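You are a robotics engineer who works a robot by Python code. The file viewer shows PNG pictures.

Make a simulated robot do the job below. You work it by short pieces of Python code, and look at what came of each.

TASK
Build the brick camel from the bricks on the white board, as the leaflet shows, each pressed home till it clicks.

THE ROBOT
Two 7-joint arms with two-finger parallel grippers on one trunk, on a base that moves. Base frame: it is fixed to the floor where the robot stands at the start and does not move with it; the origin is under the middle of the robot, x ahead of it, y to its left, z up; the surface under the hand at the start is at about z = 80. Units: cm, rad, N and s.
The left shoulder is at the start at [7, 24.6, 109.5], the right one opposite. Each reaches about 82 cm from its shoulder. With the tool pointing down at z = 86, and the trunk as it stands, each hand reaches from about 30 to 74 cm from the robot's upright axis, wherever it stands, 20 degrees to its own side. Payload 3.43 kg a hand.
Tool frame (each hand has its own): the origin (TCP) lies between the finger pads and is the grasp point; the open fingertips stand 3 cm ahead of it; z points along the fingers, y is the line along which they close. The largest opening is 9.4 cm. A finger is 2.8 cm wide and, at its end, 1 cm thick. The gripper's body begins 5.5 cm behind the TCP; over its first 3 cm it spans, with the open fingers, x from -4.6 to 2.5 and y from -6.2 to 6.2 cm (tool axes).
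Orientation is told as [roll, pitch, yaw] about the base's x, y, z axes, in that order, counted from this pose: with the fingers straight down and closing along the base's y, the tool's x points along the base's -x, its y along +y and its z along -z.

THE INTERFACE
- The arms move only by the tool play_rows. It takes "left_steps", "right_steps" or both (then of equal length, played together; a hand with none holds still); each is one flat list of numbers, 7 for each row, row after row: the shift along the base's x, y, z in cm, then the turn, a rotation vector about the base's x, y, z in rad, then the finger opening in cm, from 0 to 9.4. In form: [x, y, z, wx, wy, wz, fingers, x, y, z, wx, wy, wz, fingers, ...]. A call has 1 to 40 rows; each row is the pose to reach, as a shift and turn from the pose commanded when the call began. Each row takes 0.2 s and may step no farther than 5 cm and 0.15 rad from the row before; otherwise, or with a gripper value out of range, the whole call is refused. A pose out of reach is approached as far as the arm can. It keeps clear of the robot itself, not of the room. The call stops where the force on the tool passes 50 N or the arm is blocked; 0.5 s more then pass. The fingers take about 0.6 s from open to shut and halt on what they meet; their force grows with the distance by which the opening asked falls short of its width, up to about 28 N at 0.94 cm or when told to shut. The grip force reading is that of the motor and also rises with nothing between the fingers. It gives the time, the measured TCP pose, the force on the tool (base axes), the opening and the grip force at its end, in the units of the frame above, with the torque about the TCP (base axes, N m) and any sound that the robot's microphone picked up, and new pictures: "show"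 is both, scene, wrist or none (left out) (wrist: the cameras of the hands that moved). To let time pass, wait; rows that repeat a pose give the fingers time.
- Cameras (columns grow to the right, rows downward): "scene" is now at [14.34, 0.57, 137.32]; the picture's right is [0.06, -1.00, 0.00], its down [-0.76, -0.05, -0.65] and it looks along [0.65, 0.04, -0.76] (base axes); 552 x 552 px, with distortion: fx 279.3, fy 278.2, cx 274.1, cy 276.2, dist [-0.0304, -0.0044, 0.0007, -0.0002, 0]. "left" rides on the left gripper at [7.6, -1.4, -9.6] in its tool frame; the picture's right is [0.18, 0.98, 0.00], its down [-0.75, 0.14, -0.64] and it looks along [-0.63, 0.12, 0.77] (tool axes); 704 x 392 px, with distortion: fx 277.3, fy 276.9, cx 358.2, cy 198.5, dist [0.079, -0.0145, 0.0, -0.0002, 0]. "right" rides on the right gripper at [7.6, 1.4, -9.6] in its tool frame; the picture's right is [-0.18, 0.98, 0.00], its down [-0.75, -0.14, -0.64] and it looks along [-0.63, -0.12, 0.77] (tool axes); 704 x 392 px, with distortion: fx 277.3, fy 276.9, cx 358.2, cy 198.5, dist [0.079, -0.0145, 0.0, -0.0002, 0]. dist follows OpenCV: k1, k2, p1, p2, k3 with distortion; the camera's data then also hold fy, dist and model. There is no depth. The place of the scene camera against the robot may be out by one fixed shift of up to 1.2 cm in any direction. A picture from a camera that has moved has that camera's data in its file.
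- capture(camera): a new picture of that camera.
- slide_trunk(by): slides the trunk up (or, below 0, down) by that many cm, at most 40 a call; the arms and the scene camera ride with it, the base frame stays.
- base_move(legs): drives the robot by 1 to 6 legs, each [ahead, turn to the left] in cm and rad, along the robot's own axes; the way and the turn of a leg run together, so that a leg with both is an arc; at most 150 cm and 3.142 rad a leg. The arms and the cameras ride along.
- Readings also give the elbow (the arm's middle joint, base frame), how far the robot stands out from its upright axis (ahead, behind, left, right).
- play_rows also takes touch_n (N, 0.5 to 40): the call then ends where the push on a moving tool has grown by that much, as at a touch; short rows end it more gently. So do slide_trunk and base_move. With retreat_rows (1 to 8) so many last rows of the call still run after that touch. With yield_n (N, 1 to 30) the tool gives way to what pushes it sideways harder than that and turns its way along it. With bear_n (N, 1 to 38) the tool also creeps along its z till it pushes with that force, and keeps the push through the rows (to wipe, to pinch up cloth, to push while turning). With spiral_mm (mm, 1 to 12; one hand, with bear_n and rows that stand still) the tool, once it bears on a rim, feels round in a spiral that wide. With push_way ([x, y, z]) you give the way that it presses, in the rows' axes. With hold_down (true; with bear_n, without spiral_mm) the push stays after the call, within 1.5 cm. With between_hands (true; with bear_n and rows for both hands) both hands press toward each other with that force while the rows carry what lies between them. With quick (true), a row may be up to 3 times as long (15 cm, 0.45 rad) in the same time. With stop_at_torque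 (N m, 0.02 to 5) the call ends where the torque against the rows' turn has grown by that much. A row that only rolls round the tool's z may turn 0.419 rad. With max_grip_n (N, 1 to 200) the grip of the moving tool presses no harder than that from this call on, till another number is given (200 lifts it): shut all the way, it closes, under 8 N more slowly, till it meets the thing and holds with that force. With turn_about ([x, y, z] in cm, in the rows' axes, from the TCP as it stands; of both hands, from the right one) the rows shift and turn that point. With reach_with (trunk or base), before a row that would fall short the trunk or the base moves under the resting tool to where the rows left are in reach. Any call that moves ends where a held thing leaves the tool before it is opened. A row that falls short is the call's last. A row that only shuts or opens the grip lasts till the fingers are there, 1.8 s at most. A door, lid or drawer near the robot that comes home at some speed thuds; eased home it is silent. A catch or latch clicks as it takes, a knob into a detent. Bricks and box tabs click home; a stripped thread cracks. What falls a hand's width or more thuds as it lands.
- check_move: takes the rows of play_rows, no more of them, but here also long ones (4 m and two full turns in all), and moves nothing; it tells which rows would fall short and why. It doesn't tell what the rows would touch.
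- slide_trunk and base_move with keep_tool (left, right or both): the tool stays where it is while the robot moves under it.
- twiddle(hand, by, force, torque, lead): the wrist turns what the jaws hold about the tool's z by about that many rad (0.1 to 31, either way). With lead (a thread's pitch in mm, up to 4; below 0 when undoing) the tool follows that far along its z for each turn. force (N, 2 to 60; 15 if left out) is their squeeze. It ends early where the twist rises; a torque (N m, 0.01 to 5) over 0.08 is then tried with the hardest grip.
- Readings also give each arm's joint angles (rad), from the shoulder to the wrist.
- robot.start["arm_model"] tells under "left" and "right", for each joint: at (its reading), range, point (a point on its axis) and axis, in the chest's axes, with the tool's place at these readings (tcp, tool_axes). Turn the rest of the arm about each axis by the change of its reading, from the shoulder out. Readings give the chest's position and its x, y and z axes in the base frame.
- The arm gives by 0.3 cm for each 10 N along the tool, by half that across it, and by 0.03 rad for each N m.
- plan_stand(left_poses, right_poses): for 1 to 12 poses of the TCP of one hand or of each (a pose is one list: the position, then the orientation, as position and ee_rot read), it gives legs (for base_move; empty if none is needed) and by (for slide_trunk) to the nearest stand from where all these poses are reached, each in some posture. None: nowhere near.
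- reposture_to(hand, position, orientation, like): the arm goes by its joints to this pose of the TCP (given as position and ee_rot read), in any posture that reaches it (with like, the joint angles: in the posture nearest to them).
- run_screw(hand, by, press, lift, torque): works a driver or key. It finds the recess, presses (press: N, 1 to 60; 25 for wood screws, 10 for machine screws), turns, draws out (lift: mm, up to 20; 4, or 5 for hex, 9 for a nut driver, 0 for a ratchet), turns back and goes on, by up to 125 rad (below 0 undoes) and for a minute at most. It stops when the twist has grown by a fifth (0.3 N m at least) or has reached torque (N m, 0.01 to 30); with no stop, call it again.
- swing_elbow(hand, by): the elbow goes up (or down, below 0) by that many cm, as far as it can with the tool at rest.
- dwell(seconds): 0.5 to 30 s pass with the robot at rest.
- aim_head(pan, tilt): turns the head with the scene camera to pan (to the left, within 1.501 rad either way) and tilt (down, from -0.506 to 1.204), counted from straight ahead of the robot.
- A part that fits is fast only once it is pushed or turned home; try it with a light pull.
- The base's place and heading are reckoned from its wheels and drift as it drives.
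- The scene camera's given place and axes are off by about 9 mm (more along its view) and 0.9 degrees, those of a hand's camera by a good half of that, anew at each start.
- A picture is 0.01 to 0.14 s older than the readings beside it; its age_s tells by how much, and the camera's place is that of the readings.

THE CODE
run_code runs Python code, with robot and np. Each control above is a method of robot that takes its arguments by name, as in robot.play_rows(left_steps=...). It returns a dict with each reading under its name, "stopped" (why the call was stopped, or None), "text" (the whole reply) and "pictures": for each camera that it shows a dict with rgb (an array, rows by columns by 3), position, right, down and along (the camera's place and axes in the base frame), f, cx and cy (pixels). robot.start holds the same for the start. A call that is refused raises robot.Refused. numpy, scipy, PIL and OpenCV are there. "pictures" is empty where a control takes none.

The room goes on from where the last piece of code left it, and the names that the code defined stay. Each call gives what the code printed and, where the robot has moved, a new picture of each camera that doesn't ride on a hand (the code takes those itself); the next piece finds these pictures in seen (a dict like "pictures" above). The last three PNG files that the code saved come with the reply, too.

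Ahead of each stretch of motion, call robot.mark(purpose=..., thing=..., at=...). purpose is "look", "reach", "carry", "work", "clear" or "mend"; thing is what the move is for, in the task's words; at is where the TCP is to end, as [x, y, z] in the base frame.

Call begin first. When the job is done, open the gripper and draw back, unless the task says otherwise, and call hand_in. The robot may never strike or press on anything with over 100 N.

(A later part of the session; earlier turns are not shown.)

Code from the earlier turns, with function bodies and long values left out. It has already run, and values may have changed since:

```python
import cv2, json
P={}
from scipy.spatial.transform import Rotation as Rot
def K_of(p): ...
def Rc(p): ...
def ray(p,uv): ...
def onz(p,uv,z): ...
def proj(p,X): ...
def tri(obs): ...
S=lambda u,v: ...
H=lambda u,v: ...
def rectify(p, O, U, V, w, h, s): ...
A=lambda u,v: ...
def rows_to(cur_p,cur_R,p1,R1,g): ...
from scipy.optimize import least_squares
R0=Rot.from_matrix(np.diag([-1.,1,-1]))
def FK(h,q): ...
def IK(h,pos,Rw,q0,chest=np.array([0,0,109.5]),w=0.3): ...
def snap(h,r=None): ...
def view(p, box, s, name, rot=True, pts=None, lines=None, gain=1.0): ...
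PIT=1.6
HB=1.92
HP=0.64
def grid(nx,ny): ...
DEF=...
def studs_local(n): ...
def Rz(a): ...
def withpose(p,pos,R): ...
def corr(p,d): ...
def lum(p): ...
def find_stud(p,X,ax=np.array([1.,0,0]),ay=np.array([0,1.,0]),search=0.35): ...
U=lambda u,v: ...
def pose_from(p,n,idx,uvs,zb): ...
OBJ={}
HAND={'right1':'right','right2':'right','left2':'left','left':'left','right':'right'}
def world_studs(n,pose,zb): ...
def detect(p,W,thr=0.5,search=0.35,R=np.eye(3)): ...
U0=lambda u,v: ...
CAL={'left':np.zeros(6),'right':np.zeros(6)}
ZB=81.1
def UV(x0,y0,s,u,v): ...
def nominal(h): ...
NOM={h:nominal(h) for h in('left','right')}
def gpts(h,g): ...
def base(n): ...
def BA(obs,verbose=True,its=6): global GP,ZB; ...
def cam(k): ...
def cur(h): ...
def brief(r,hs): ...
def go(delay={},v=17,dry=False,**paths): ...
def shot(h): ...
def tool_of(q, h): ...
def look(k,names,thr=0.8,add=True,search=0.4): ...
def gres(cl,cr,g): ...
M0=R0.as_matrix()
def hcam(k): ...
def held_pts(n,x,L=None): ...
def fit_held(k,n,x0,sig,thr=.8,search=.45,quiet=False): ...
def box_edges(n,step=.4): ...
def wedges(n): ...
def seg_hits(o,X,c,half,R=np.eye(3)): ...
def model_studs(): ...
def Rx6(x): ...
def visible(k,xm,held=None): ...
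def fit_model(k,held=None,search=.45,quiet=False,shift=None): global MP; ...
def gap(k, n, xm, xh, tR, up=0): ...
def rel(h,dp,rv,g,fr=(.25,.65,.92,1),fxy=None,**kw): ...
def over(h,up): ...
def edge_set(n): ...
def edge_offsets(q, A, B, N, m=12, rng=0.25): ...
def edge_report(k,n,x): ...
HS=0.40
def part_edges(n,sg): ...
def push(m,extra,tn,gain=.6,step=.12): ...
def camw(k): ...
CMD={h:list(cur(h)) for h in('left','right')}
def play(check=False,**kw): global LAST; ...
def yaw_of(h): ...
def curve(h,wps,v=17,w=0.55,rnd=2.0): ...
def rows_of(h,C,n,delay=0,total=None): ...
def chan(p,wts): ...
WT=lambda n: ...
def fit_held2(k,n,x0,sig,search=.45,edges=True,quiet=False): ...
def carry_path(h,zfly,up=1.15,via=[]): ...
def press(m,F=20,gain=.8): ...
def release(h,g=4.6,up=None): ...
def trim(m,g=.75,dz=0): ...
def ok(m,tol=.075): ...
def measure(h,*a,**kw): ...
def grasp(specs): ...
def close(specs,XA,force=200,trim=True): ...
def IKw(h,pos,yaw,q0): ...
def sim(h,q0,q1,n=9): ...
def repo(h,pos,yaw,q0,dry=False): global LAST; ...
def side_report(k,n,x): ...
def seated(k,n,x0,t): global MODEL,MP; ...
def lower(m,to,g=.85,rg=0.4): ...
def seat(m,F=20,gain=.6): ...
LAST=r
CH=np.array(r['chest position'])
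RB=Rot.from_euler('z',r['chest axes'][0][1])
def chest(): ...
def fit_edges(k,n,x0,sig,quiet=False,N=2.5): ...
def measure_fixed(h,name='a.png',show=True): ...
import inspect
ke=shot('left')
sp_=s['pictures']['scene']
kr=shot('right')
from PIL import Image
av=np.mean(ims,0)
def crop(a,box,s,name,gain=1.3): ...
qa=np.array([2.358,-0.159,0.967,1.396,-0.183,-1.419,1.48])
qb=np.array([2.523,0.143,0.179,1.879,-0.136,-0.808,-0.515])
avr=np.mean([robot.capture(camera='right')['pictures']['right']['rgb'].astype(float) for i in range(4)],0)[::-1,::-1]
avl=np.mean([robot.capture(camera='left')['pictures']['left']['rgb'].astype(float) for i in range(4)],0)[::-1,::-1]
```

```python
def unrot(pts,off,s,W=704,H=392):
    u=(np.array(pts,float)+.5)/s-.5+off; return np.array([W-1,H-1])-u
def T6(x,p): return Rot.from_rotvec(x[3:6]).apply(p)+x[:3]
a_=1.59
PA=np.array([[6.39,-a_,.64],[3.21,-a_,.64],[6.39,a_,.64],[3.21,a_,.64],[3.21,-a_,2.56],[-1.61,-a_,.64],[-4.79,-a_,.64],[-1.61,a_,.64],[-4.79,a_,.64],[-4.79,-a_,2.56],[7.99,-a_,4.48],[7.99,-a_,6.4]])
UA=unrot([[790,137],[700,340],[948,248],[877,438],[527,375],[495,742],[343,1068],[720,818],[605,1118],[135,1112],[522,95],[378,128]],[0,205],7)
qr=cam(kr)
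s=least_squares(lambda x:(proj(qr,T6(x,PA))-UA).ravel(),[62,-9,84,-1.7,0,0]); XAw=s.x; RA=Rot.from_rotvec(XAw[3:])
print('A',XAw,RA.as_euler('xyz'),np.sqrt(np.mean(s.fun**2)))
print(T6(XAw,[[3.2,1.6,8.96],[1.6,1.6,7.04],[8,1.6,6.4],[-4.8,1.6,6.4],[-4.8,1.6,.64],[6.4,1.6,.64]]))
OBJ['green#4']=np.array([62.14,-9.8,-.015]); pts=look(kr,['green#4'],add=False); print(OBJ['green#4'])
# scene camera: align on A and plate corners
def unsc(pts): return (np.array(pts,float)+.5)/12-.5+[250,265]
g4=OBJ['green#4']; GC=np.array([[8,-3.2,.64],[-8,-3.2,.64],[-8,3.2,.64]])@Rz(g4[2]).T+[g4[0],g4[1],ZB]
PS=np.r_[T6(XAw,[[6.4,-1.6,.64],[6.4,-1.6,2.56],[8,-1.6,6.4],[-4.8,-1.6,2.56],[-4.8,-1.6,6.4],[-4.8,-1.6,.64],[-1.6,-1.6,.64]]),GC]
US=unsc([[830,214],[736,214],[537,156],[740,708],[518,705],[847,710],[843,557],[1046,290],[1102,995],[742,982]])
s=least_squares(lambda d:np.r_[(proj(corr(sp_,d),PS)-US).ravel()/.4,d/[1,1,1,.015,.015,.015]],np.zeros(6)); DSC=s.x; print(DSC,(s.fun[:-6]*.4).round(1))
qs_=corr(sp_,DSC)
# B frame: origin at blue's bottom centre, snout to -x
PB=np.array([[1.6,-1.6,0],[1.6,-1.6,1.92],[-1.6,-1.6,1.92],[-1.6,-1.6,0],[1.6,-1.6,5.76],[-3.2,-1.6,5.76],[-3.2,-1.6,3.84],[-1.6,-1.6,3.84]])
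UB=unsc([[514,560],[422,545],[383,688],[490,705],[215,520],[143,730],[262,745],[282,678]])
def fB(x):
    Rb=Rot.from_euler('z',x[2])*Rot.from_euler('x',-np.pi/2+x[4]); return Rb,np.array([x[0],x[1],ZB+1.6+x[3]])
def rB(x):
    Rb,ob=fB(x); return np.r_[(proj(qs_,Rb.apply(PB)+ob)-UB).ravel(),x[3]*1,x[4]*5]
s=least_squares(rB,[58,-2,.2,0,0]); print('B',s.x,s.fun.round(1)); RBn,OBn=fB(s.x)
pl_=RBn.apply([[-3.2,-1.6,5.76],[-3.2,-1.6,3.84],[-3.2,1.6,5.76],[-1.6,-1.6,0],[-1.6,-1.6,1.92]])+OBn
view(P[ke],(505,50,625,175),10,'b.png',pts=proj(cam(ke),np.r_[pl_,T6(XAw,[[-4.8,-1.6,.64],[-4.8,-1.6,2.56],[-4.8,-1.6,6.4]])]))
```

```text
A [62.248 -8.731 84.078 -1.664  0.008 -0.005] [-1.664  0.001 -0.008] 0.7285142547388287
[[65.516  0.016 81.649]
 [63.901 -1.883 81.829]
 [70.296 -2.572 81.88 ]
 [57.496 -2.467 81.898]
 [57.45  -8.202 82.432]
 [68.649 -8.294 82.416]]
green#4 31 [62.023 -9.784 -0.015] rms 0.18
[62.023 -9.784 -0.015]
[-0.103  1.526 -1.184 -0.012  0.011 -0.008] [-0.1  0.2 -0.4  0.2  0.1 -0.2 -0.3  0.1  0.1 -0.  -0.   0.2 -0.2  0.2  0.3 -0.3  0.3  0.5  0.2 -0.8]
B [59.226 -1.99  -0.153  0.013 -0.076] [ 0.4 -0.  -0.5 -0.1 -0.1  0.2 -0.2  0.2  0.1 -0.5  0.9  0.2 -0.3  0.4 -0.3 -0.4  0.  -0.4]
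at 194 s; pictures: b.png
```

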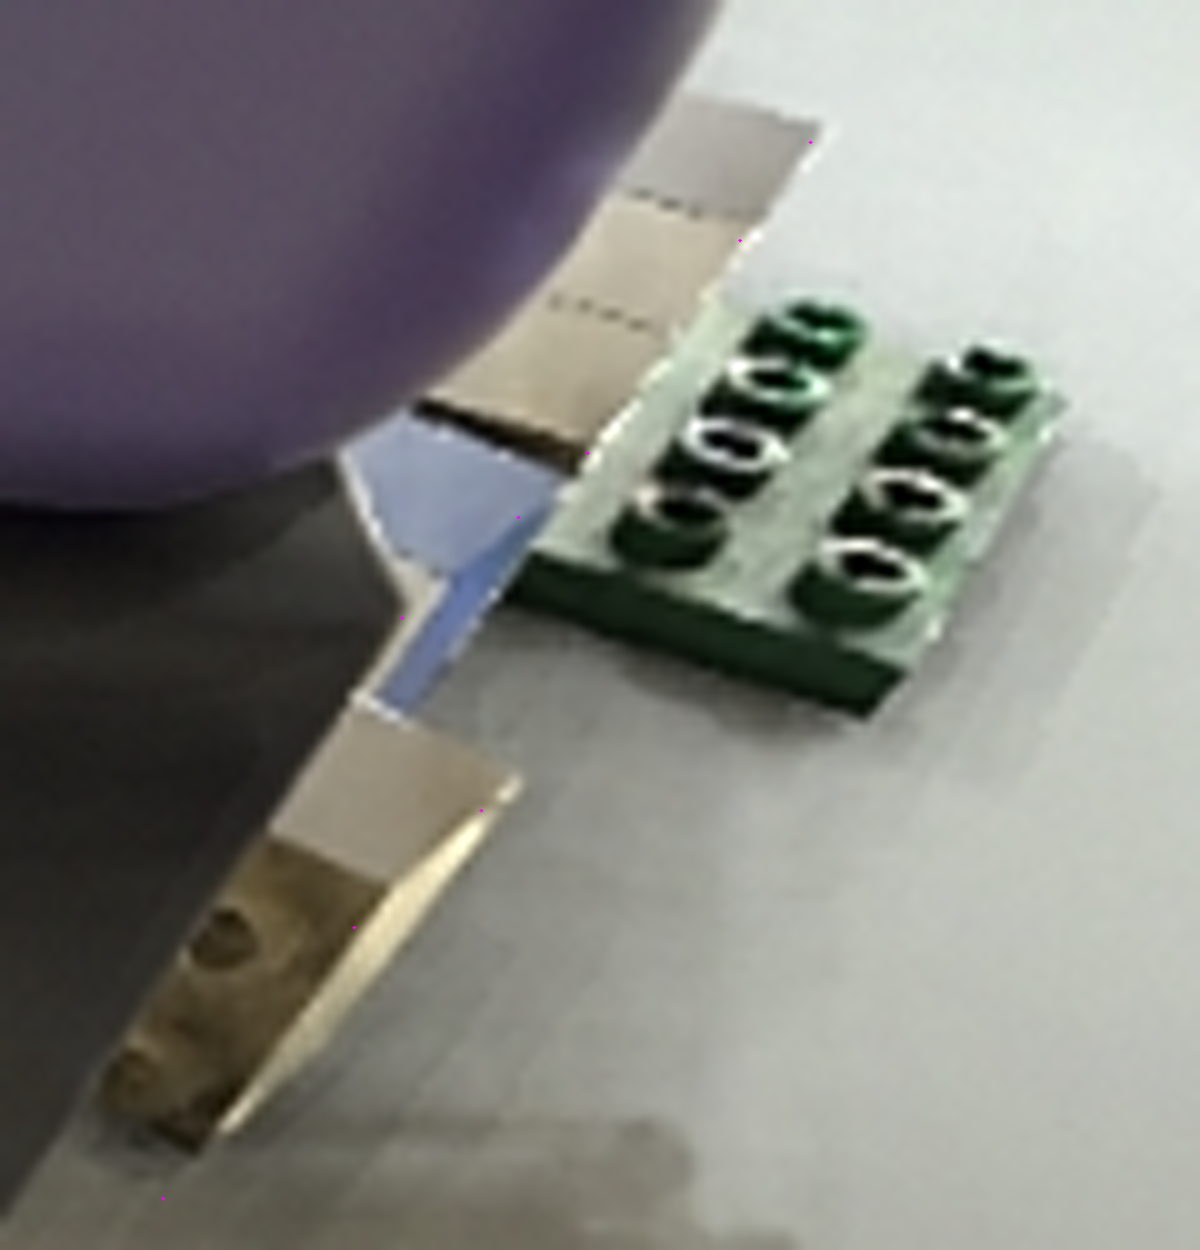

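```python
def bpts(lo,hi,st=.8):
    ax=[np.linspace(a,b,max(2,int(np.ceil((b-a)/st))+1)) for a,b in zip(lo,hi)]; G=np.stack(np.meshgrid(*ax,indexing='ij'),-1).reshape(-1,3)
    return G[(np.isclose(G,lo)|np.isclose(G,hi)).any(1)]
def hand_pts(h,w):
    L={}
    L['fingers']=np.concatenate([bpts([-1.4,min(s*w/2,s*(w/2+t)),z0],[1.4,max(s*w/2,s*(w/2+t)),z1],.35) for s in(1,-1) for t,z0,z1 in((1.0,.5,3.2),(2.1,-5.5,.5))])
    cy=-1.4 if h=='left' else 1.4
    L['body']=np.concatenate([bpts([-4.6,-6.2,-8.5],[2.5,6.2,-5.5]),bpts([-6.5,-6.2,-22],[5,6.2,-8.5],1.5),bpts([5,cy-3,-13.5],[11,cy+3,-7.8])])
    return L
def bx(R,o,lo,hi): lo=np.array(lo,float);hi=np.array(hi,float); return (R,R.apply((lo+hi)/2)+o,(hi-lo)/2)
A_BOX=[([-4.8,-1.6,.64],[-1.6,1.6,4.48]),([3.2,-1.6,.64],[6.4,1.6,4.48]),([-4.8,-1.6,4.48],[8,1.6,6.4]),([-4.5,-1.3,6.4],[7.7,1.3,6.82]),([0,-1.6,6.4],[6.4,1.6,9.38])]
B_BOX=[([-1.6,-1.6,0],[1.6,1.6,3.84]),([-3.2,-1.6,3.84],[1.6,1.6,5.76]),([-2.9,-1.3,5.76],[1.3,1.3,6.18])]
def sdf(X,b):
    R,c,hf=b; d=np.abs(R.inv().apply(X-c))-hf; return np.linalg.norm(np.maximum(d,0),axis=1)+np.minimum(d.max(1),0)
I3=Rot.identity()
OB={'board':[bx(I3,np.zeros(3),[42,-70,70],[100,45,ZB])],'A':[bx(RA,XAw[:3],*b) for b in A_BOX],'B':[bx(RBn,OBn+[0,-.1,0],*b) for b in B_BOX],
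    'plate':[bx(Rot.from_euler('z',-.015),np.array([62.1,-9.8,ZB]),[-8,-3.2,0],[8,3.2,1.06])],'ear':[bx(Rot.from_euler('z',-1.06),np.array([62.83,21.58,ZB]),[-.8,-1.6,0],[.8,1.6,1.06])]}
def clear(h,poses,w,held=None,skip=()):
    L=hand_pts(h,w)
    if held is not None: L['held']=held
    out={}
    for i,(p,Rt) in enumerate(poses):
        for ln,X in L.items():
            W=Rt.apply(X)+p
            for on,bs in OB.items():
                if on in skip: continue
                d=min(sdf(W,b).min() for b in bs)
                if d<out.get((ln,on),(4,))[0]: out[(ln,on)]=(round(float(d),2),i)
    print('   clearance',out,'of',len(poses)); return out
def chestP(): return np.array(LAST['chest position'],float)
def FKw(h,q):
    p_,R_,J=FK(h,q); return RB.apply(p_)+chest(),RB*Rot.from_matrix(R_),RB.apply(J[3])+chest()
def IKt(h,pos,Rt,q0):
    q,e,el=IK(h,RB.inv().apply(np.array(pos)-chest()),RB.inv()*Rt*R0.inv(),np.array(q0,float),chest=np.zeros(3)); return q,e,RB.apply(el)+chest()
def jpath(h,qa,qb,n=21):
    F=[FKw(h,qa+(qb-qa)*s) for s in np.linspace(0,1,n)]; print('   elbow y',round(min(f[2][1] for f in F),1),round(max(f[2][1] for f in F),1)); return [(f[0],f[1]) for f in F]
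def gframe(tip,al,side):
    d=np.array([0,np.sin(al),-np.cos(al)]); x=side*np.array([0,np.cos(al),np.sin(al)]); return np.array(tip)-3.2*d,Rot.from_matrix(np.c_[x,np.cross(d,x),d])
GA=gframe([-3.2,-.35,1.9],np.radians(60),1)
def hpose(R,o,G,back=0):
    Rt=R*G[1]; return R.apply(G[0])+o-Rt.apply([0,0,back]),Rt
print(CH,chestP(),RB.as_rotvec())
A1=hpose(RA,XAw[:3],GA); A1p=hpose(RA,XAw[:3],GA,6); print(A1[0],A1p[0],(A1[1]*R0.inv()).as_euler('xyz'))
RA2=Rot.from_euler('z',np.pi-.015); oA2=np.array([64.5,8.0,ZB-.64]); A2=hpose(RA2,oA2,GA); print(A2[0],(A2[1]*R0.inv()).as_euler('xyz'))
qn=np.array(LAST['left_joint angles'])
for q0 in ([2.4,0,.3,1.9,.8,-1.2,-1.2],[2.3,.3,.6,1.9,.6,-1.0,-1],[2.3,.1,.3,1.9,1.2,-1.0,-1.7]):
    q,e,el=IKt('left',*A1p,q0); print('A1p',q,round(e,3),el)
    q2,e,el=IKt('left',*A1,q); print(' A1',q2,round(e,3),el)
    q3,e,el=IKt('left',*A2,q+[0,0,0,0,0,0,3.1]); print(' A2',q3,round(e,3),el)
clear('left',[hpose(RA,XAw[:3],GA,b) for b in np.linspace(6,0,13)],4.8)
clear('left',[A2],3.1)
```

```text
[ 14.34  -0.04 109.58] [ 14.81  -0.04 109.52] [0.    0.    0.004]
[59.083 -4.93  86.866] [59.118 -1.461 91.761] [-0.002 -0.616 -1.578]
[67.746 11.073 84.321] [0.    1.047 1.556]
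A1p [ 2.497  0.033  0.466  1.914  0.755 -0.598 -1.605] 0.0 [ 40.768  24.316 131.098]
 A1 [ 2.335 -0.043  0.514  1.832  0.759 -0.473 -1.673] 0.0 [ 43.865  22.002 127.635]
 A2 [ 1.975  0.5    0.435  1.52   0.834 -0.997  1.164] 0.0 [ 46.145  37.506 117.284]
A1p [ 2.409  0.185  0.577  1.914  0.334 -0.527 -1.318] 0.0 [ 42.297  28.444 129.241]
 A1 [ 2.254  0.085  0.614  1.832  0.318 -0.409 -1.363] 0.0 [ 45.241  25.463 125.955]
 A2 [ 1.864  0.652  0.662  1.519  0.492 -0.923  1.337] 0.0 [ 44.924  40.84  114.265]
A1p [ 2.573 -0.142  0.36   1.914  1.123 -0.735 -1.79 ] 0.0 [ 38.938  19.565 132.066]
 A1 [ 2.417 -0.208  0.406  1.832  1.162 -0.612 -1.88 ] 0.0 [ 41.914  17.58  128.756]
 A2 [ 2.04   0.332  0.242  1.52   1.153 -1.12   1.051] 0.0 [ 47.121  33.473 119.442]
   clearance {('fingers', 'A'): (0.21, 12), ('fingers', 'B'): (2.2, 6), ('fingers', 'plate'): (1.28, 12), ('fingers', 'board'): (1.98, 12)} of 13
   clearance {('fingers', 'board'): (0.05, 0), ('body', 'board'): (1.48, 0), ('body', 'ear'): (0.42, 0)} of 1
at 194 s; pictures: none, as the robot has not moved
```

```python
A1p=hpose(RA,XAw[:3],GA,5.5)
qA1p,e,el=IKt('left',*A1p,[2.52,-.03,.42,1.914,.9,-.65,-1.68]); print(qA1p,e,el)
clear('left',jpath('left',qn,qA1p),4.8)
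heldA=GA[1].inv().apply(np.concatenate([bpts(*b_,.6) for b_ in A_BOX])-GA[0])
RA2=Rot.from_euler('z',np.pi+.15); leg=np.array([74.2,1.2,ZB-.64]); oA2=leg-RA2.apply([-3.2,0,0]); A2=hpose(RA2,oA2,GA); print(A2[0],oA2)
for up1,up2 in((10,4),(12,4),(9,7),(13,3)):
    qa,e1,el=IKt('left',A1[0]+[0,-.5,up1],A1[1],qA1p); qb,e2,el2=IKt('left',A2[0]+[0,0,up2],A2[1],[2.05,.15,.15,1.4,1.2,-1.1,1.0]); print(up1,up2,qa,qb,round(e1+e2,3),el,el2)
    clear('left',jpath('left',qa,qb),3.1,heldA,skip=('A',))
q,e,el=IKt('left',*A2,qb); print(q,e,el); clear('left',[A2],3.1,heldA,skip=('A',))
# overlay of the hand model on the scene picture
p_,R_=cur('left'); Rt=R_*R0; im=cv2.resize(np.clip(av[180:330,105:245]*1.4,0,255).astype(np.uint8),None,fx=8,fy=8,interpolation=cv2.INTER_CUBIC)
for lo,hi in (([-4.6,-6.2,-8.5],[2.5,6.2,-5.5]),([-6.5,-6.2,-22],[5,6.2,-8.5]),([5,-4.4,-13.5],[11,1.6,-7.8])):
    C=np.array([[x,y,z] for x in(lo[0],hi[0]) for y in(lo[1],hi[1]) for z in(lo[2],hi[2])]); U_=((proj(qs_,Rt.apply(C)+p_)-[105,180]+.5)*8).astype(int)
    for i in range(8):
        for j in(1,2,4):
            if not i&j: cv2.line(im,tuple(map(int,U_[i])),tuple(map(int,U_[i|j])),(0,255,0),1)
Image.fromarray(im).save('a.png')
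```

```text
[ 2.513 -0.035  0.431  1.909  0.901 -0.631 -1.694] 1.8498680706934702e-06 [ 40.395  22.443 131.323]
   elbow y 22.4 28.3
   clearance {('fingers', 'board'): (3.51, 3), ('fingers', 'ear'): (2.48, 2), ('fingers', 'B'): (2.48, 15), ('fingers', 'A'): (2.32, 17)} of 21
[73.734  4.286 84.321] [71.036  0.722 80.821]
10 4 [ 2.637 -0.109  0.487  1.844  0.914 -0.749 -1.481] [ 2.067  0.14   0.273  1.404  1.342 -1.001  1.159] 0.0 [ 37.382  20.145 133.322] [ 47.88   27.972 120.736]
   elbow y 20.1 28.0
   clearance {('held', 'B'): (-0.13, 12), ('held', 'board'): (1.6, 13)} of 21
12 4 [ 2.682 -0.105  0.488  1.836  0.91  -0.799 -1.424] [ 2.067  0.14   0.273  1.404  1.342 -1.001  1.159] 0.0 [ 36.299  20.265 134.044] [ 47.88   27.972 120.736]
   elbow y 20.3 28.0
   clearance {('held', 'B'): (0.62, 12), ('held', 'board'): (2.47, 14)} of 21
9 7 [ 2.613 -0.111  0.486  1.846  0.915 -0.724 -1.509] [ 2.143  0.142  0.269  1.437  1.33  -1.015  1.214] 0.0 [ 37.942  20.097 132.923] [ 46.946  28.025 122.725]
   elbow y 20.1 28.0
   clearance {('held', 'B'): (0.49, 11), ('held', 'board'): (2.66, 12)} of 21
13 3 [ 2.703 -0.102  0.489  1.831  0.908 -0.825 -1.396] [ 2.041  0.139  0.275  1.39   1.345 -0.997  1.142] 0.0 [ 35.779  20.335 134.368] [ 48.167  27.942 120.036]
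   elbow y 20.3 27.9
   clearance {('held', 'B'): (0.69, 12), ('held', 'board'): (2.21, 15), ('fingers', 'board'): (3.05, 20)} of 21
[ 1.96   0.135  0.28   1.343  1.355 -0.99   1.097] 4.881951823077549e-06 [ 48.944  27.804 117.826]
   clearance {('fingers', 'board'): (0.05, 0), ('body', 'board'): (1.48, 0), ('held', 'board'): (-0.0, 0), ('held', 'B'): (1.78, 0)} of 1
at 194 s; pictures: a.png
```

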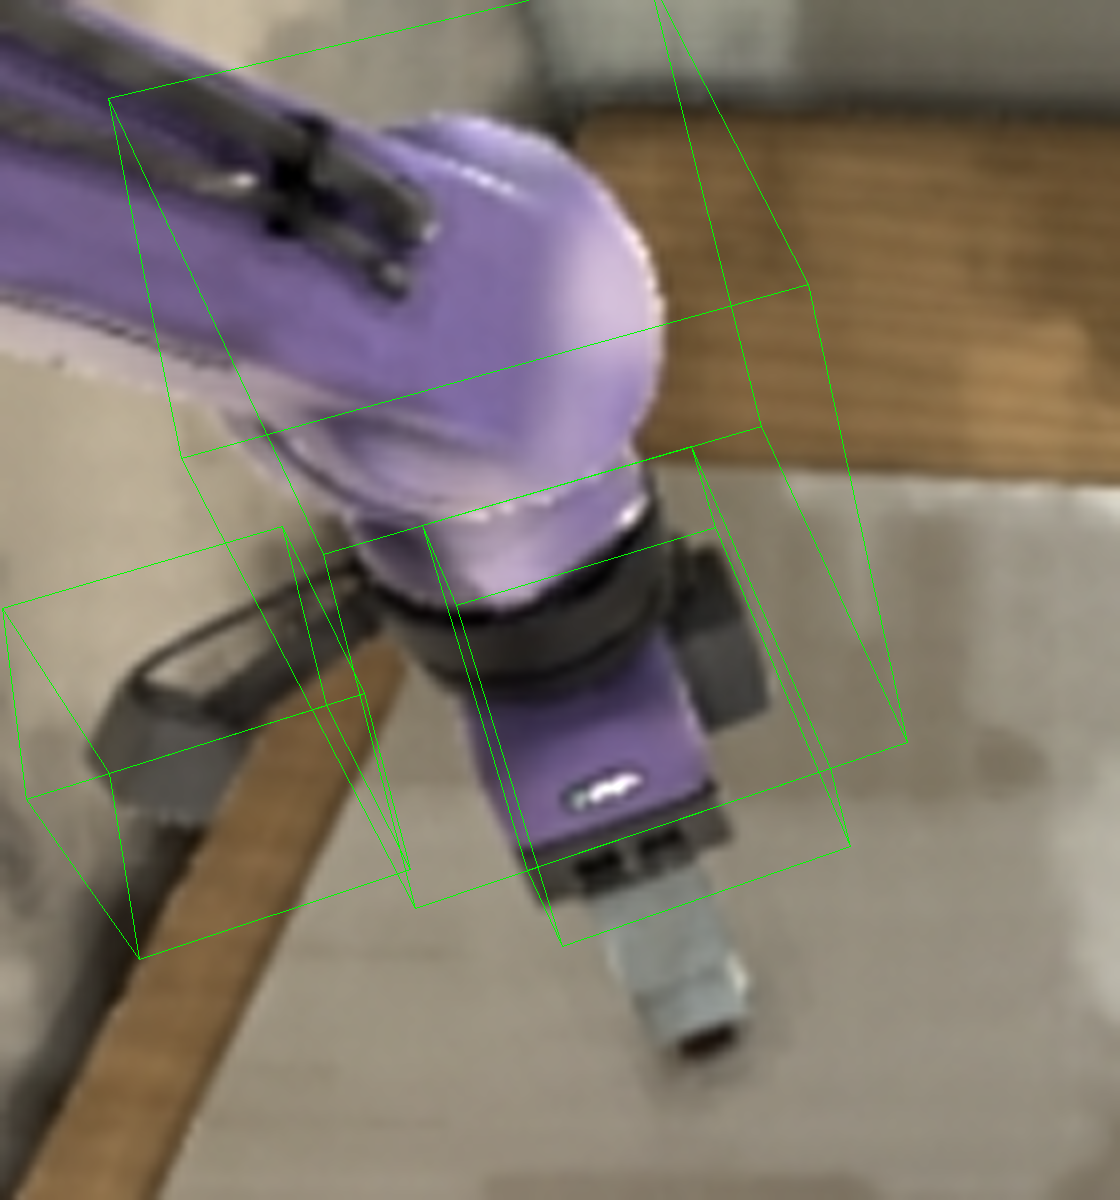

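```python
def repoT(h,pos,Rt,q):
    global LAST
    Rw=Rt*R0.inv()
    r=robot.reposture_to(hand=h,position=[float(a) for a in pos],orientation=[float(a) for a in Rw.as_euler('xyz')],like=[float(a) for a in q]); LAST=r
    CMD[h]=[np.array(pos,float),Rw]; brief(r,[h]); print(r['stands out']); return r
robot.mark(purpose='mend',thing='fallen camel body',at=[float(a) for a in A1[0]])
repoT('left',*A1p,qA1p)
k1=shot('left'); kr=shot('right')
view(P[k1],(0,0,704,392),2,'a.png',gain=1.2); view(P[kr],(0,130,260,392),5,'b.png',gain=1.2)
```

```text
left pos [59.18, -1.65, 91.29] rot [-0.004, -0.614, -1.579] F [-0.1, -0.8, -0.1] M [-0.01, 0.0, -0.01] w 4.78 g 0.1 q [2.529, -0.061, 0.417, 1.916, 0.958, -0.648, -1.723] el [40.58, 22.01, 131.5]
clock: 195.7 | stops so far: 1 | chest z 109.52
[50.2, 27.2, 30.9, 46.9]
at 196 s; pictures: scene, a.png, b.png
```

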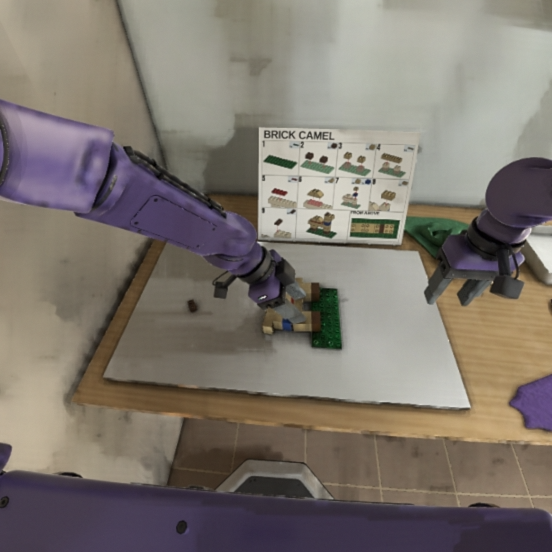

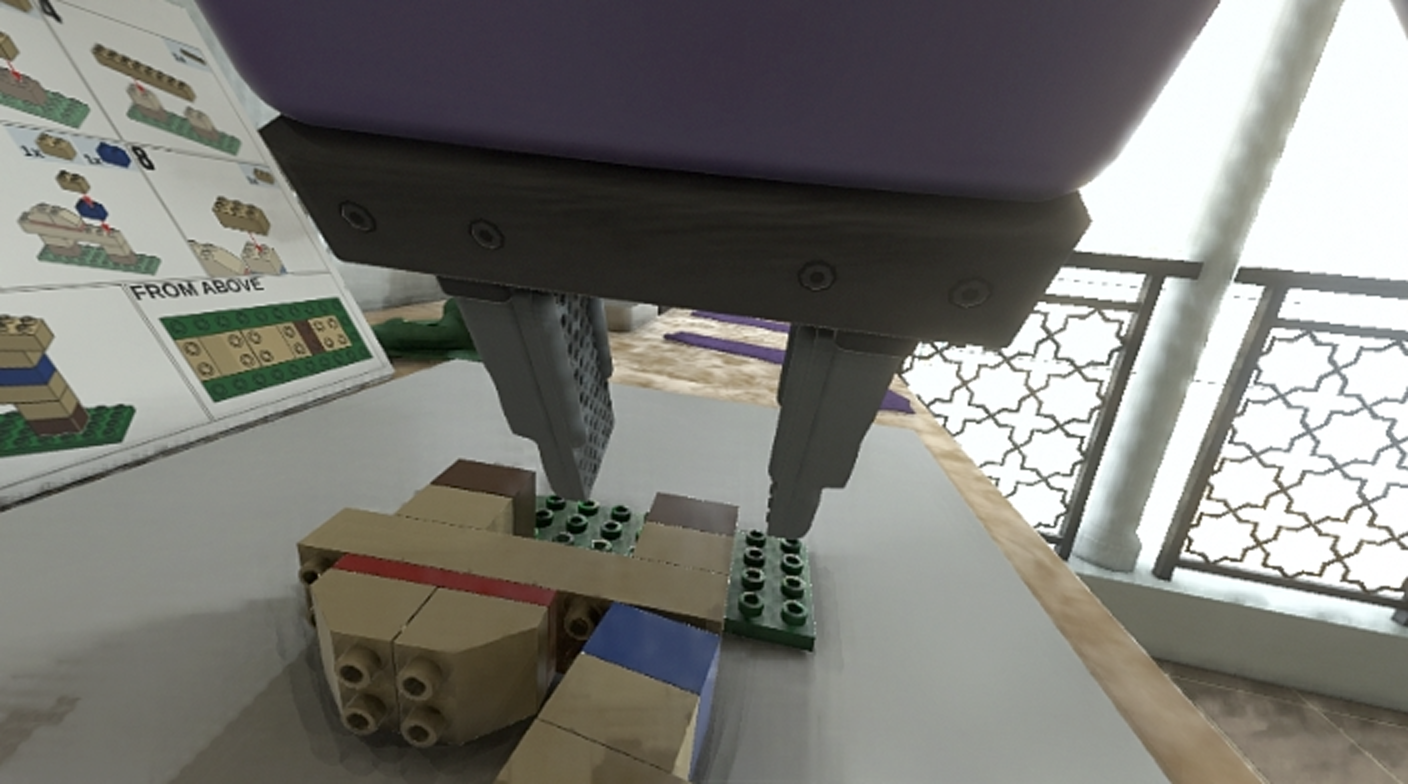

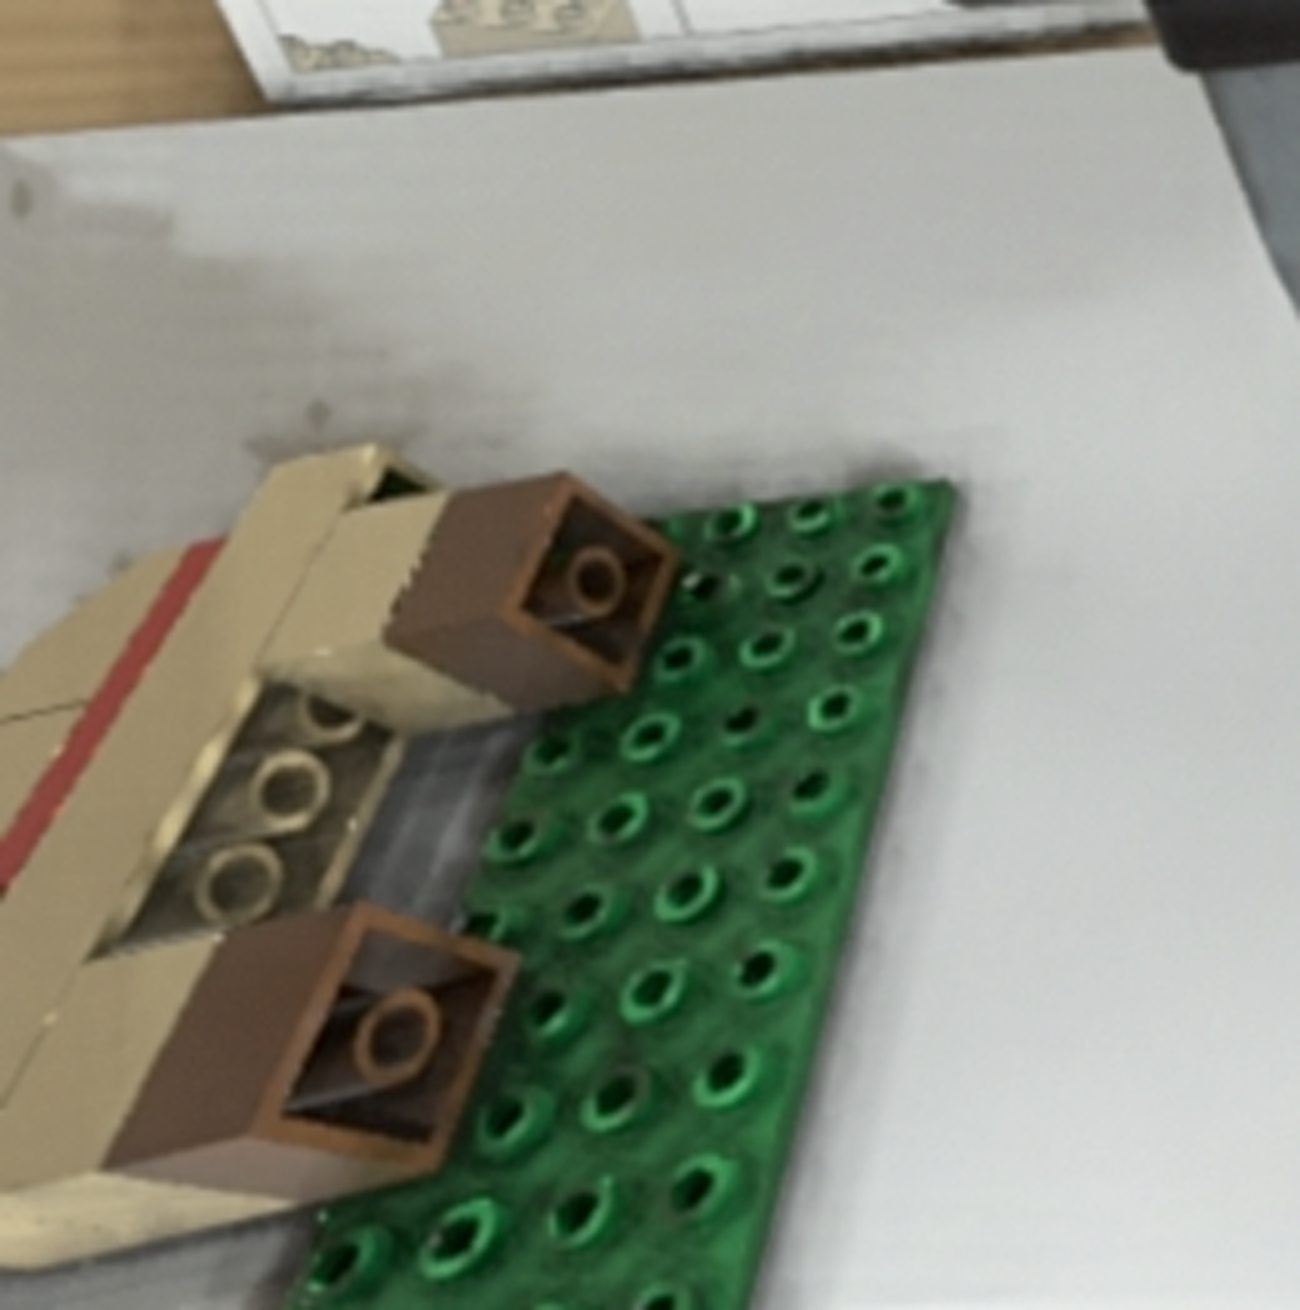

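```python
def tcam(k):
    h=HAND[k]; n=corr(NOM[h],CAL[h]); lum(P[k]); return withpose(P[k],np.array(n['position']),Rc(n))
def toolk(k):
    tp,tR=tool_of(cam(k),HAND[k]); return tp,tR*R0
def fit_wire(k,E,R,o,sig=(.5,.02),studs=None,N=(4,2.5,2),quiet=False,gmin=5):
    # R,o: the part's pose in the tool frame; E: list of 3-D segments
    q=tcam(k); x=np.zeros(6); c=np.mean(np.array(E).reshape(-1,3),0); T=lambda p,x:R.apply(Rot.from_rotvec(x[3:]).apply(np.array(p)-c)+c+x[:3])+o
    sg=np.r_[np.ones(3)*sig[0],np.ones(3)*sig[1]]
    for n_ in N:
        L=[]
        for i,(a,b) in enumerate(E):
            a=np.array(a,float);b=np.array(b,float); of,nn=edge_offsets(q,T(a,x),T(b,x),n_)
            for (off,gm),f in zip(of,(2.5/11,8.5/11)):
                pp=a+(b-a)*f
                if gm>gmin and abs(off)<n_-.4: L.append((pp,proj(q,T(pp,x))[0]+off*nn,nn,.2*np.sqrt(1+(20/gm)**2),i))
        s=least_squares(lambda x:np.r_[[(proj(q,T(p,x))[0]-u)@nn/s for p,u,nn,s,i in L],x/sg],x,loss='soft_l1',f_scale=1.5); x=s.x
    sd=np.sqrt(np.diag(np.linalg.inv(s.jac.T@s.jac)))
    if not quiet: print('wire',len(L),x,'sd',sd,'res',(s.fun[:len(L)]*[l[3] for l in L]).round(1))
    return R*Rot.from_rotvec(x[3:]),T([0,0,0],x),[l[1] for l in L]
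a_=1.59
EA=[([-4.6,-a_,.64],[-1.8,-a_,.64]),([3.4,-a_,.64],[6.2,-a_,.64]),([-4.6,-a_,2.56],[-1.8,-a_,2.56]),([3.4,-a_,2.56],[6.2,-a_,2.56]),
    ([-1.4,-a_,4.48],[1.8,-a_,4.48]),([.3,-a_,6.4],[6.1,-a_,6.4]),([.3,-a_,7.04],[6.1,-a_,7.04]),
    ([-4.79,-a_,.9],[-4.79,-a_,3.5]),([-4.79,-a_,3.5],[-4.79,-a_,6.2]),([-1.61,-a_,.9],[-1.61,-a_,4.2]),([6.39,-a_,.9],[6.39,-a_,4.2]),([7.99,-a_,4.7],[7.99,-a_,6.2]),([7.99,-1.3,6.4],[7.99,0,6.4]),
    ([3.2,-a_,7.2],[3.2,-a_,8.8]),([3.2,-1.4,8.96],[3.2,1.4,8.96]),([3.21,-1.4,.64],[3.21,0,.64])]
tp,Rt=toolk(k1); R_,o_,pts=fit_wire(k1,EA,Rt.inv()*RA,Rt.inv().apply(XAw[:3]-tp))
RA1=Rt*R_; oA1=Rt.apply(o_)+tp; print(RA1.as_euler('xyz'),oA1,hpose(RA1,oA1,GA)[0],A1[0])
view(P[k1],(130,215,420,392),5,'a.png',pts=pts,gain=1.4)
avl=np.mean([robot.capture(camera='left')['pictures']['left']['rgb'].astype(float) for i in range(5)],0)[::-1,::-1]
crop(avl,(225,270,385,392),9,'b.png',1.6)
```

```text
wire 28 [ 0.062 -0.195 -0.283 -0.028  0.004  0.   ] sd [0.01  0.014 0.02  0.003 0.002 0.002] res [ 0.1  0.1 -0.   0.  -0.1 -0.2 -0.1 -0.2 -0.1  0.7  0.2 -0.3 -0.4 -0.1  0.9  0.3 -0.9  0.4 -0.  -0.1 -0.   0.4 -1.1  0.5 -0.2 -1.5  0.1  0.1]
[-1.692  0.001 -0.013] [62.289 -9.012 84.418] [59.142 -5.12  87.098] [59.083 -4.93  86.866]
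at 196 s; pictures: a.png, b.png
```

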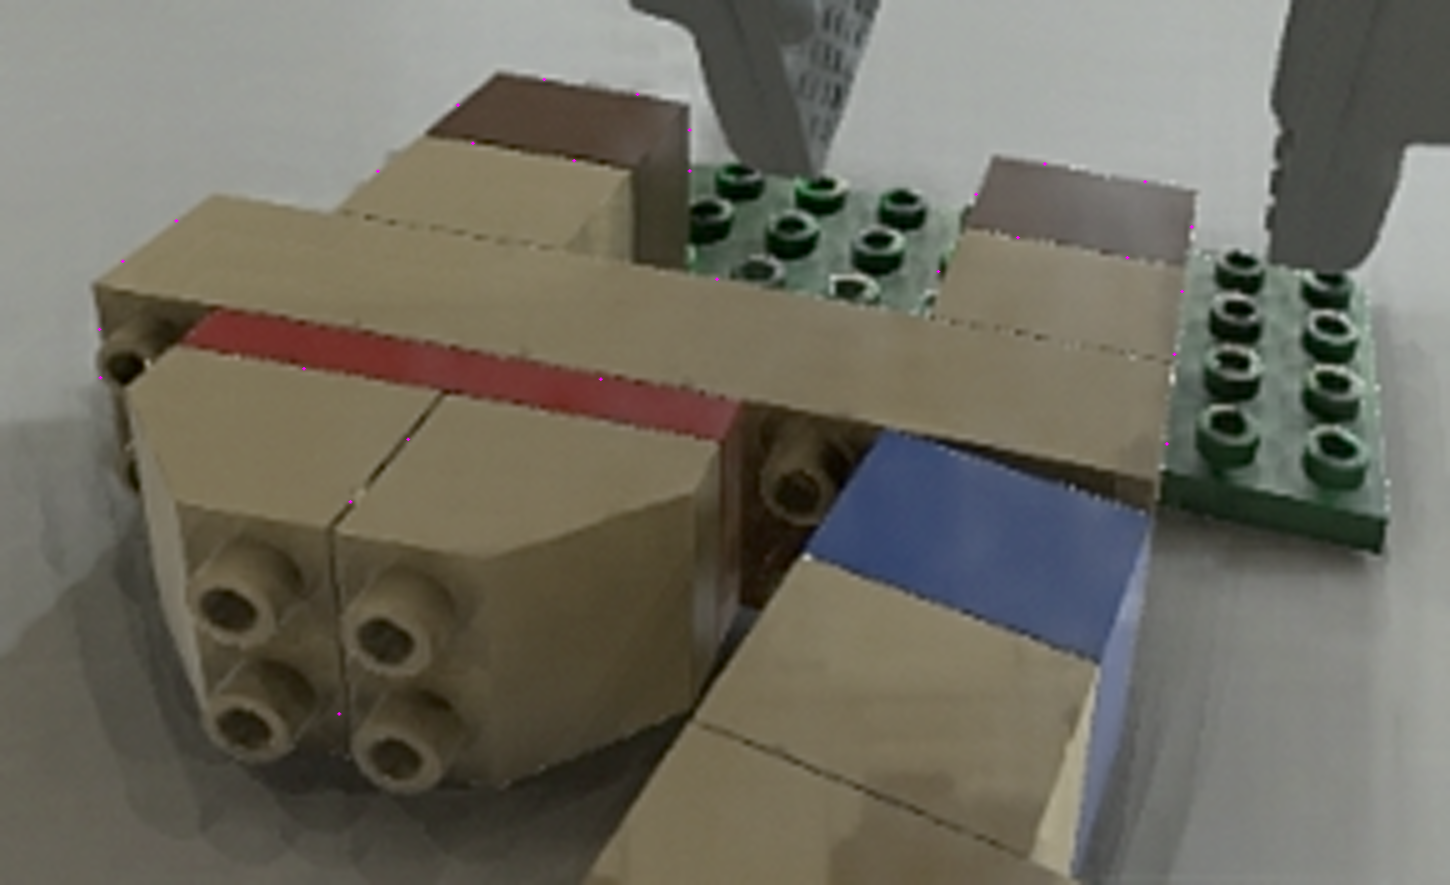

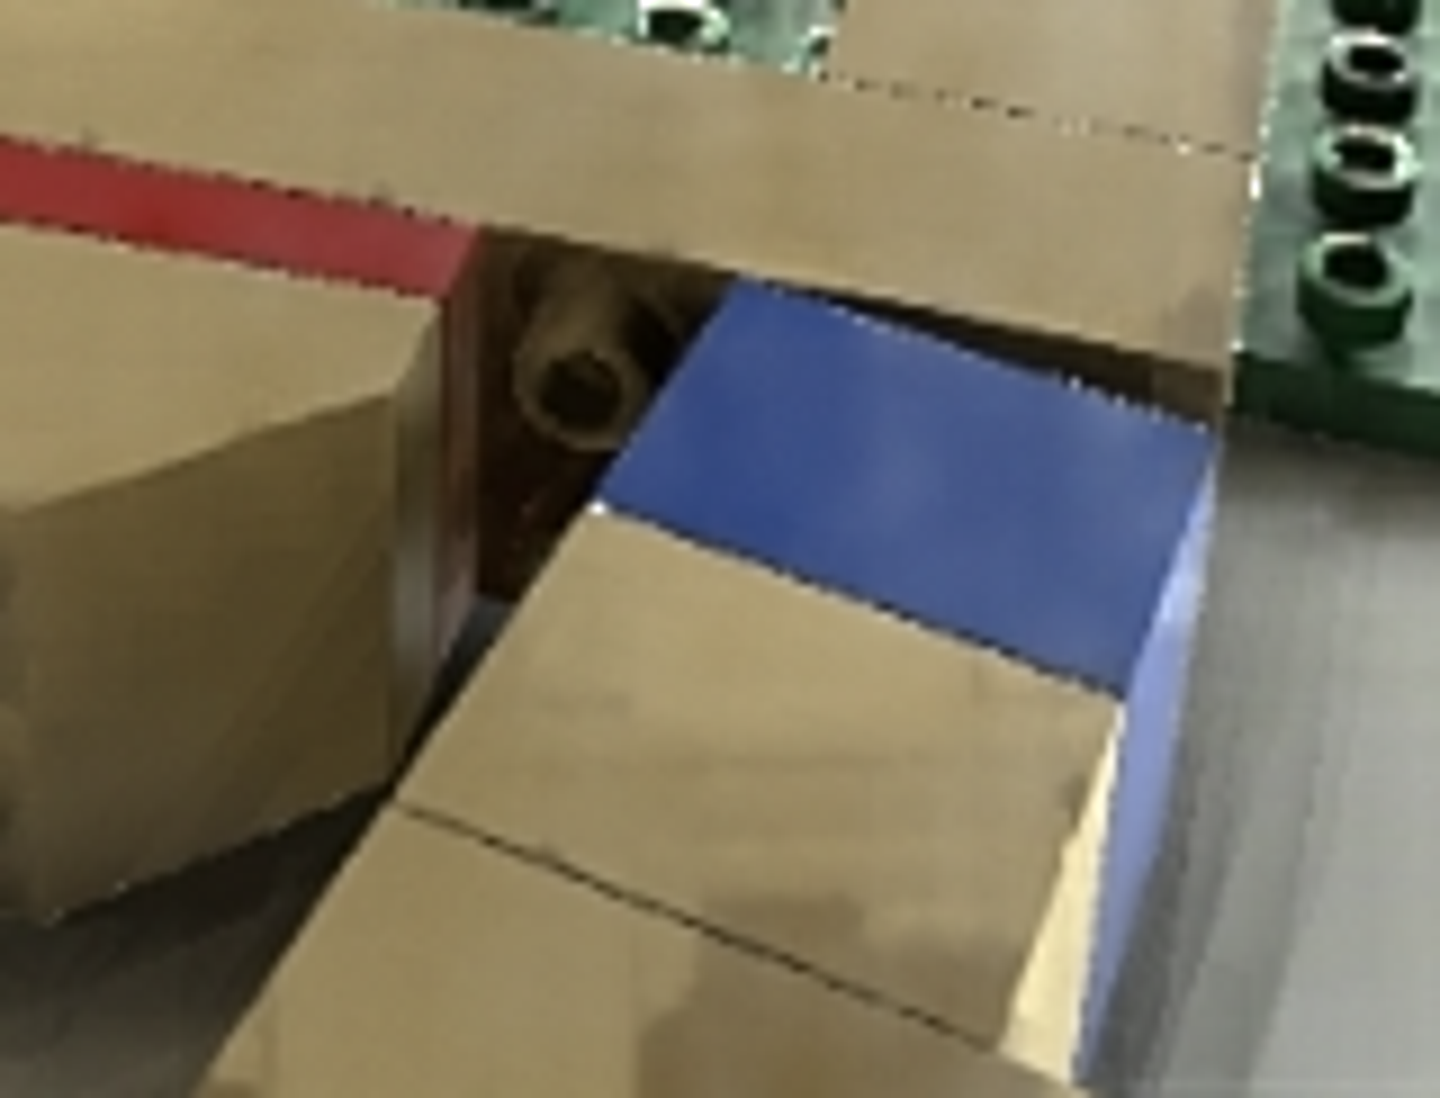

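```python
PA1=np.array([[6.39,-a_,.64],[3.21,-a_,.64],[6.39,-a_,2.56],[3.21,-a_,2.56],[-1.61,-a_,.64],[-4.79,-a_,.64],[-1.61,-a_,2.56],[-4.79,-a_,2.56],[7.99,-a_,4.48],[7.99,-a_,6.4],[-4.79,-a_,6.4],[.01,-a_,6.4],[.01,-a_,7.04],[6.39,-a_,6.4],[3.2,-a_,8.96],[4.8,-a_,8.96],[1.6,-a_,8.96]])
UA1=unrot([[498,72],[688,103],[425,135],[632,170],[993,155],[1196,189],[966,227],[1185,265],[216,195],[94,283],[1160,477],[742,402],[722,440],[217,309],[333,525],[178,503],[482,557]],[130,215],5)
def fit_pts(k,PP,UU,R,o):
    q=tcam(k); s=least_squares(lambda x:(proj(q,(Rot.from_rotvec(x[3:])*R).apply(PP)+o+x[:3])-UU).ravel(),np.zeros(6),loss='soft_l1',f_scale=.5)
    print('pts rms',np.sqrt(np.mean(s.fun**2)).round(2),s.fun.round(1)); return Rot.from_rotvec(s.x[3:])*R,o+s.x[:3]
R_,o_=fit_pts(k1,PA1,UA1,R_,o_); print((Rt*R_).as_euler('xyz'),Rt.apply(o_)+tp)
EA=[e for i,e in enumerate(EA) if i not in(13,14)]
R_,o_,pts=fit_wire(k1,EA,R_,o_,N=(2.5,2))
RA1=Rt*R_; oA1=Rt.apply(o_)+tp; print(RA1.as_euler('xyz'),oA1,hpose(RA1,oA1,GA)[0],A1[0],tp,cur('left')[0])
print(RA1.apply([[3.2,1.6,8.96],[-4.8,1.6,1.6],[6.4,1.6,1.6]])+oA1)
view(P[k1],(130,215,420,392),5,'a.png',pts=pts,gain=1.4)
```

```text
pts rms 0.42 [ 0.4 -0.  -0.4 -0.1  0.7 -0.2 -0.2 -0.1  0.3  0.4 -0.5  0.1  0.9  0.1 -0.5 -0.3 -0.1  0.1  0.2 -0.7  0.5 -0.4 -0.4  0.6  0.2 -0.  -0.9  0.3  0.5 -0.5  0.
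  0.6 -0.6  0.1]
[-1.689  0.005 -0.012] [62.28  -9.065 84.392]
wire 28 [ 0.007 -0.018  0.022  0.002 -0.002 -0.005] sd [0.011 0.016 0.021 0.003 0.005 0.004] res [ 0.1  0.1 -0.1 -0.   0.  -0.  -0.  -0.1 -0.4 -0.3 -0.1 -0.2  0.6  0.4 -0.2 -0.1 -0.3  0.9  0.4 -1.   0.3 -0.1  0.   0.   0.2 -1.3  0.1  0.1]
[-1.687  0.    -0.01 ] [62.301 -9.043 84.392] [59.141 -5.173 87.089] [59.083 -4.93  86.866] [59.248 -1.787 91.404] [59.18 -1.65 91.29]
[[65.589 -0.361 81.767]
 [57.515 -7.59  82.619]
 [68.714 -7.704 82.616]]
at 196 s; pictures: a.png
```

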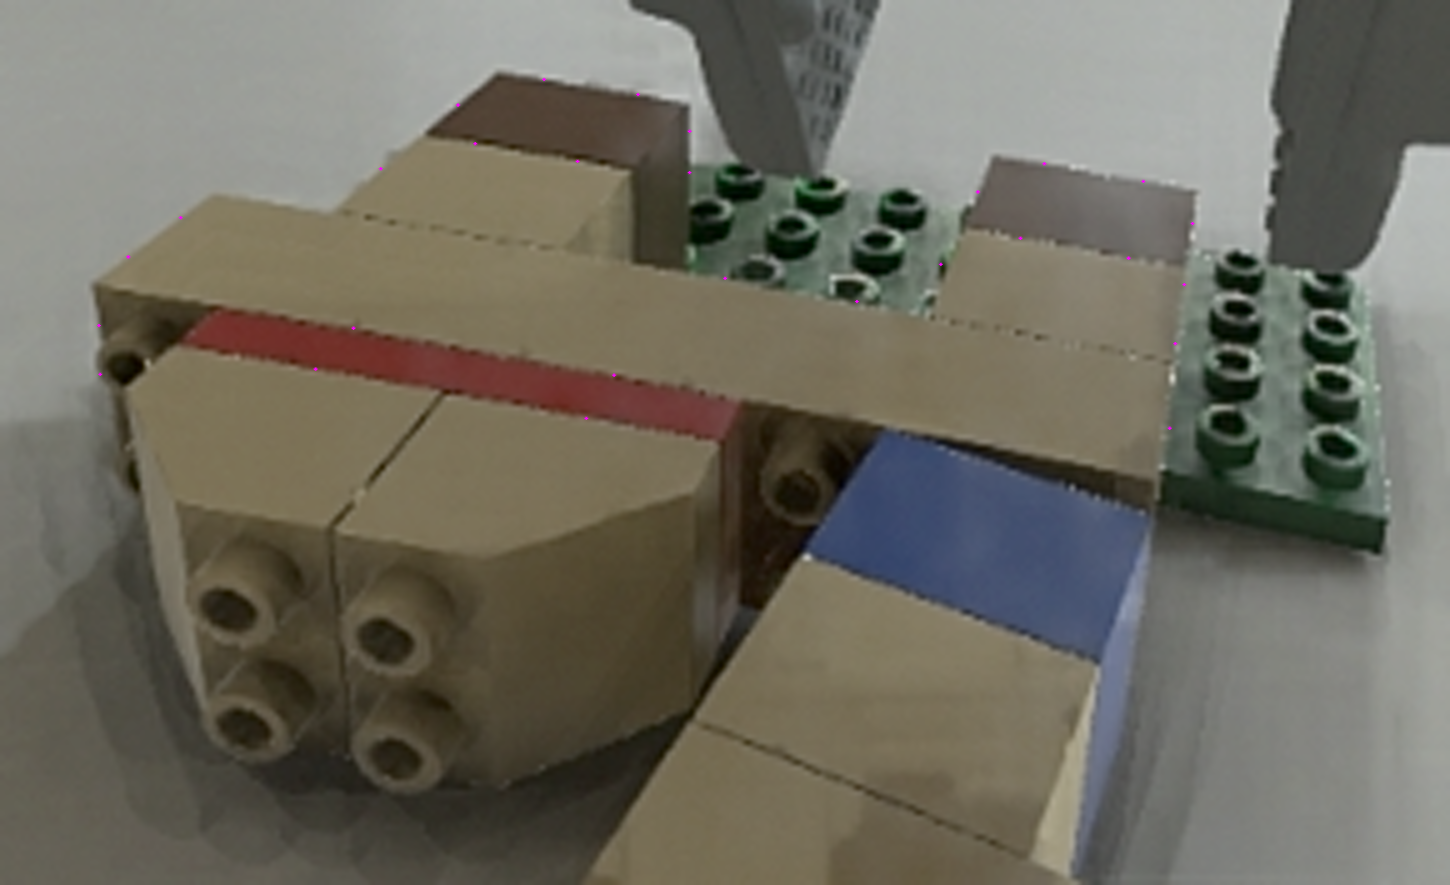

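```python
def step_to(h,k,Rm,om,G,back,fr,g,fxy=None,gain=1.0,**kw):
    # Rm,om: the part's pose in the tool frame of picture k
    tp,Rt=toolk(k); p,Rg=hpose(Rm,om,G,back); rv=Rt.apply(Rg.as_rotvec()); ax=Rt.apply([0,0,p[2]]); lat=Rt.apply([p[0],p[1],0])*gain; rows=[]
    print('step',p,Rg.as_rotvec())
    for i,f in enumerate(fr):
        fx=min(1,f*1.6) if fxy is None else fxy[i]; rows+=[*(ax*f+lat*fx),*(rv*fx),g]
    return play(**{h+'_steps':[float(a) for a in rows]},**kw)
def refit(h,k0,Rm,om,E,N=(3,2.2,2),sig=(.4,.015)):
    tp0,Rt0=toolk(k0); k=shot(h); tp,Rt=toolk(k)
    R_,o_,pts=fit_wire(k,E,Rt.inv()*Rt0*Rm,Rt.inv().apply(Rt0.apply(om)+tp0-tp),sig=sig,N=N); return k,R_,o_,pts
step_to('left',k1,R_,o_,GA,2.2,(.15,.5,.85,1),4.8)
k2,R2,o2,pts=refit('left',k1,R_,o_,EA); print(hpose(R2,o2,GA)[0],hpose(R2,o2,GA)[1].as_rotvec(),(toolk(k2)[1]*R2).as_euler('xyz'))
view(P[k2],(110,170,440,392),4,'a.png',pts=pts,gain=1.4)
kr=shot('right'); view(P[kr],(0,200,200,392),6,'b.png',gain=1.2)
```

```text
step [-0.222 -0.062  3.279] [-0.003 -0.024  0.002]
   dev left [ 0.02  0.07 -0.04] [ 3. -3. -1.]
left pos [59.04, -3.75, 88.76] rot [0.006, -0.638, -1.584] F [0.5, 0.4, -1.1] M [0.01, 0.0, 0.0] w 4.78 g 0.0 q [2.431, -0.063, 0.463, 1.888, 0.965, -0.548, -1.805] el [42.5, 21.7, 129.59]
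clock: 197.2 | left joints allow a turn about the tool's z of: [2.793, -1.92] | stops so far: 1 | chest z 109.52
wire 28 [ 0.132  0.109  0.026  0.002 -0.003 -0.   ] sd [0.006 0.011 0.016 0.002 0.003 0.002] res [ 0.1  0.1 -0.1  0.1 -0.1 -0.1 -0.  -0.1 -0.7 -0.2 -0.1 -0.2  0.5  0.5  0.  -0.2 -0.4 -0.   0.7  0.6  0.3 -0.  -0.1 -0.   0.1 -0.3  0.  -0.1]
[-0.004  0.055  2.274] [ 0.003  0.001 -0.004] [-1.684  0.    -0.008]
at 197 s; pictures: scene, a.png, b.png
```

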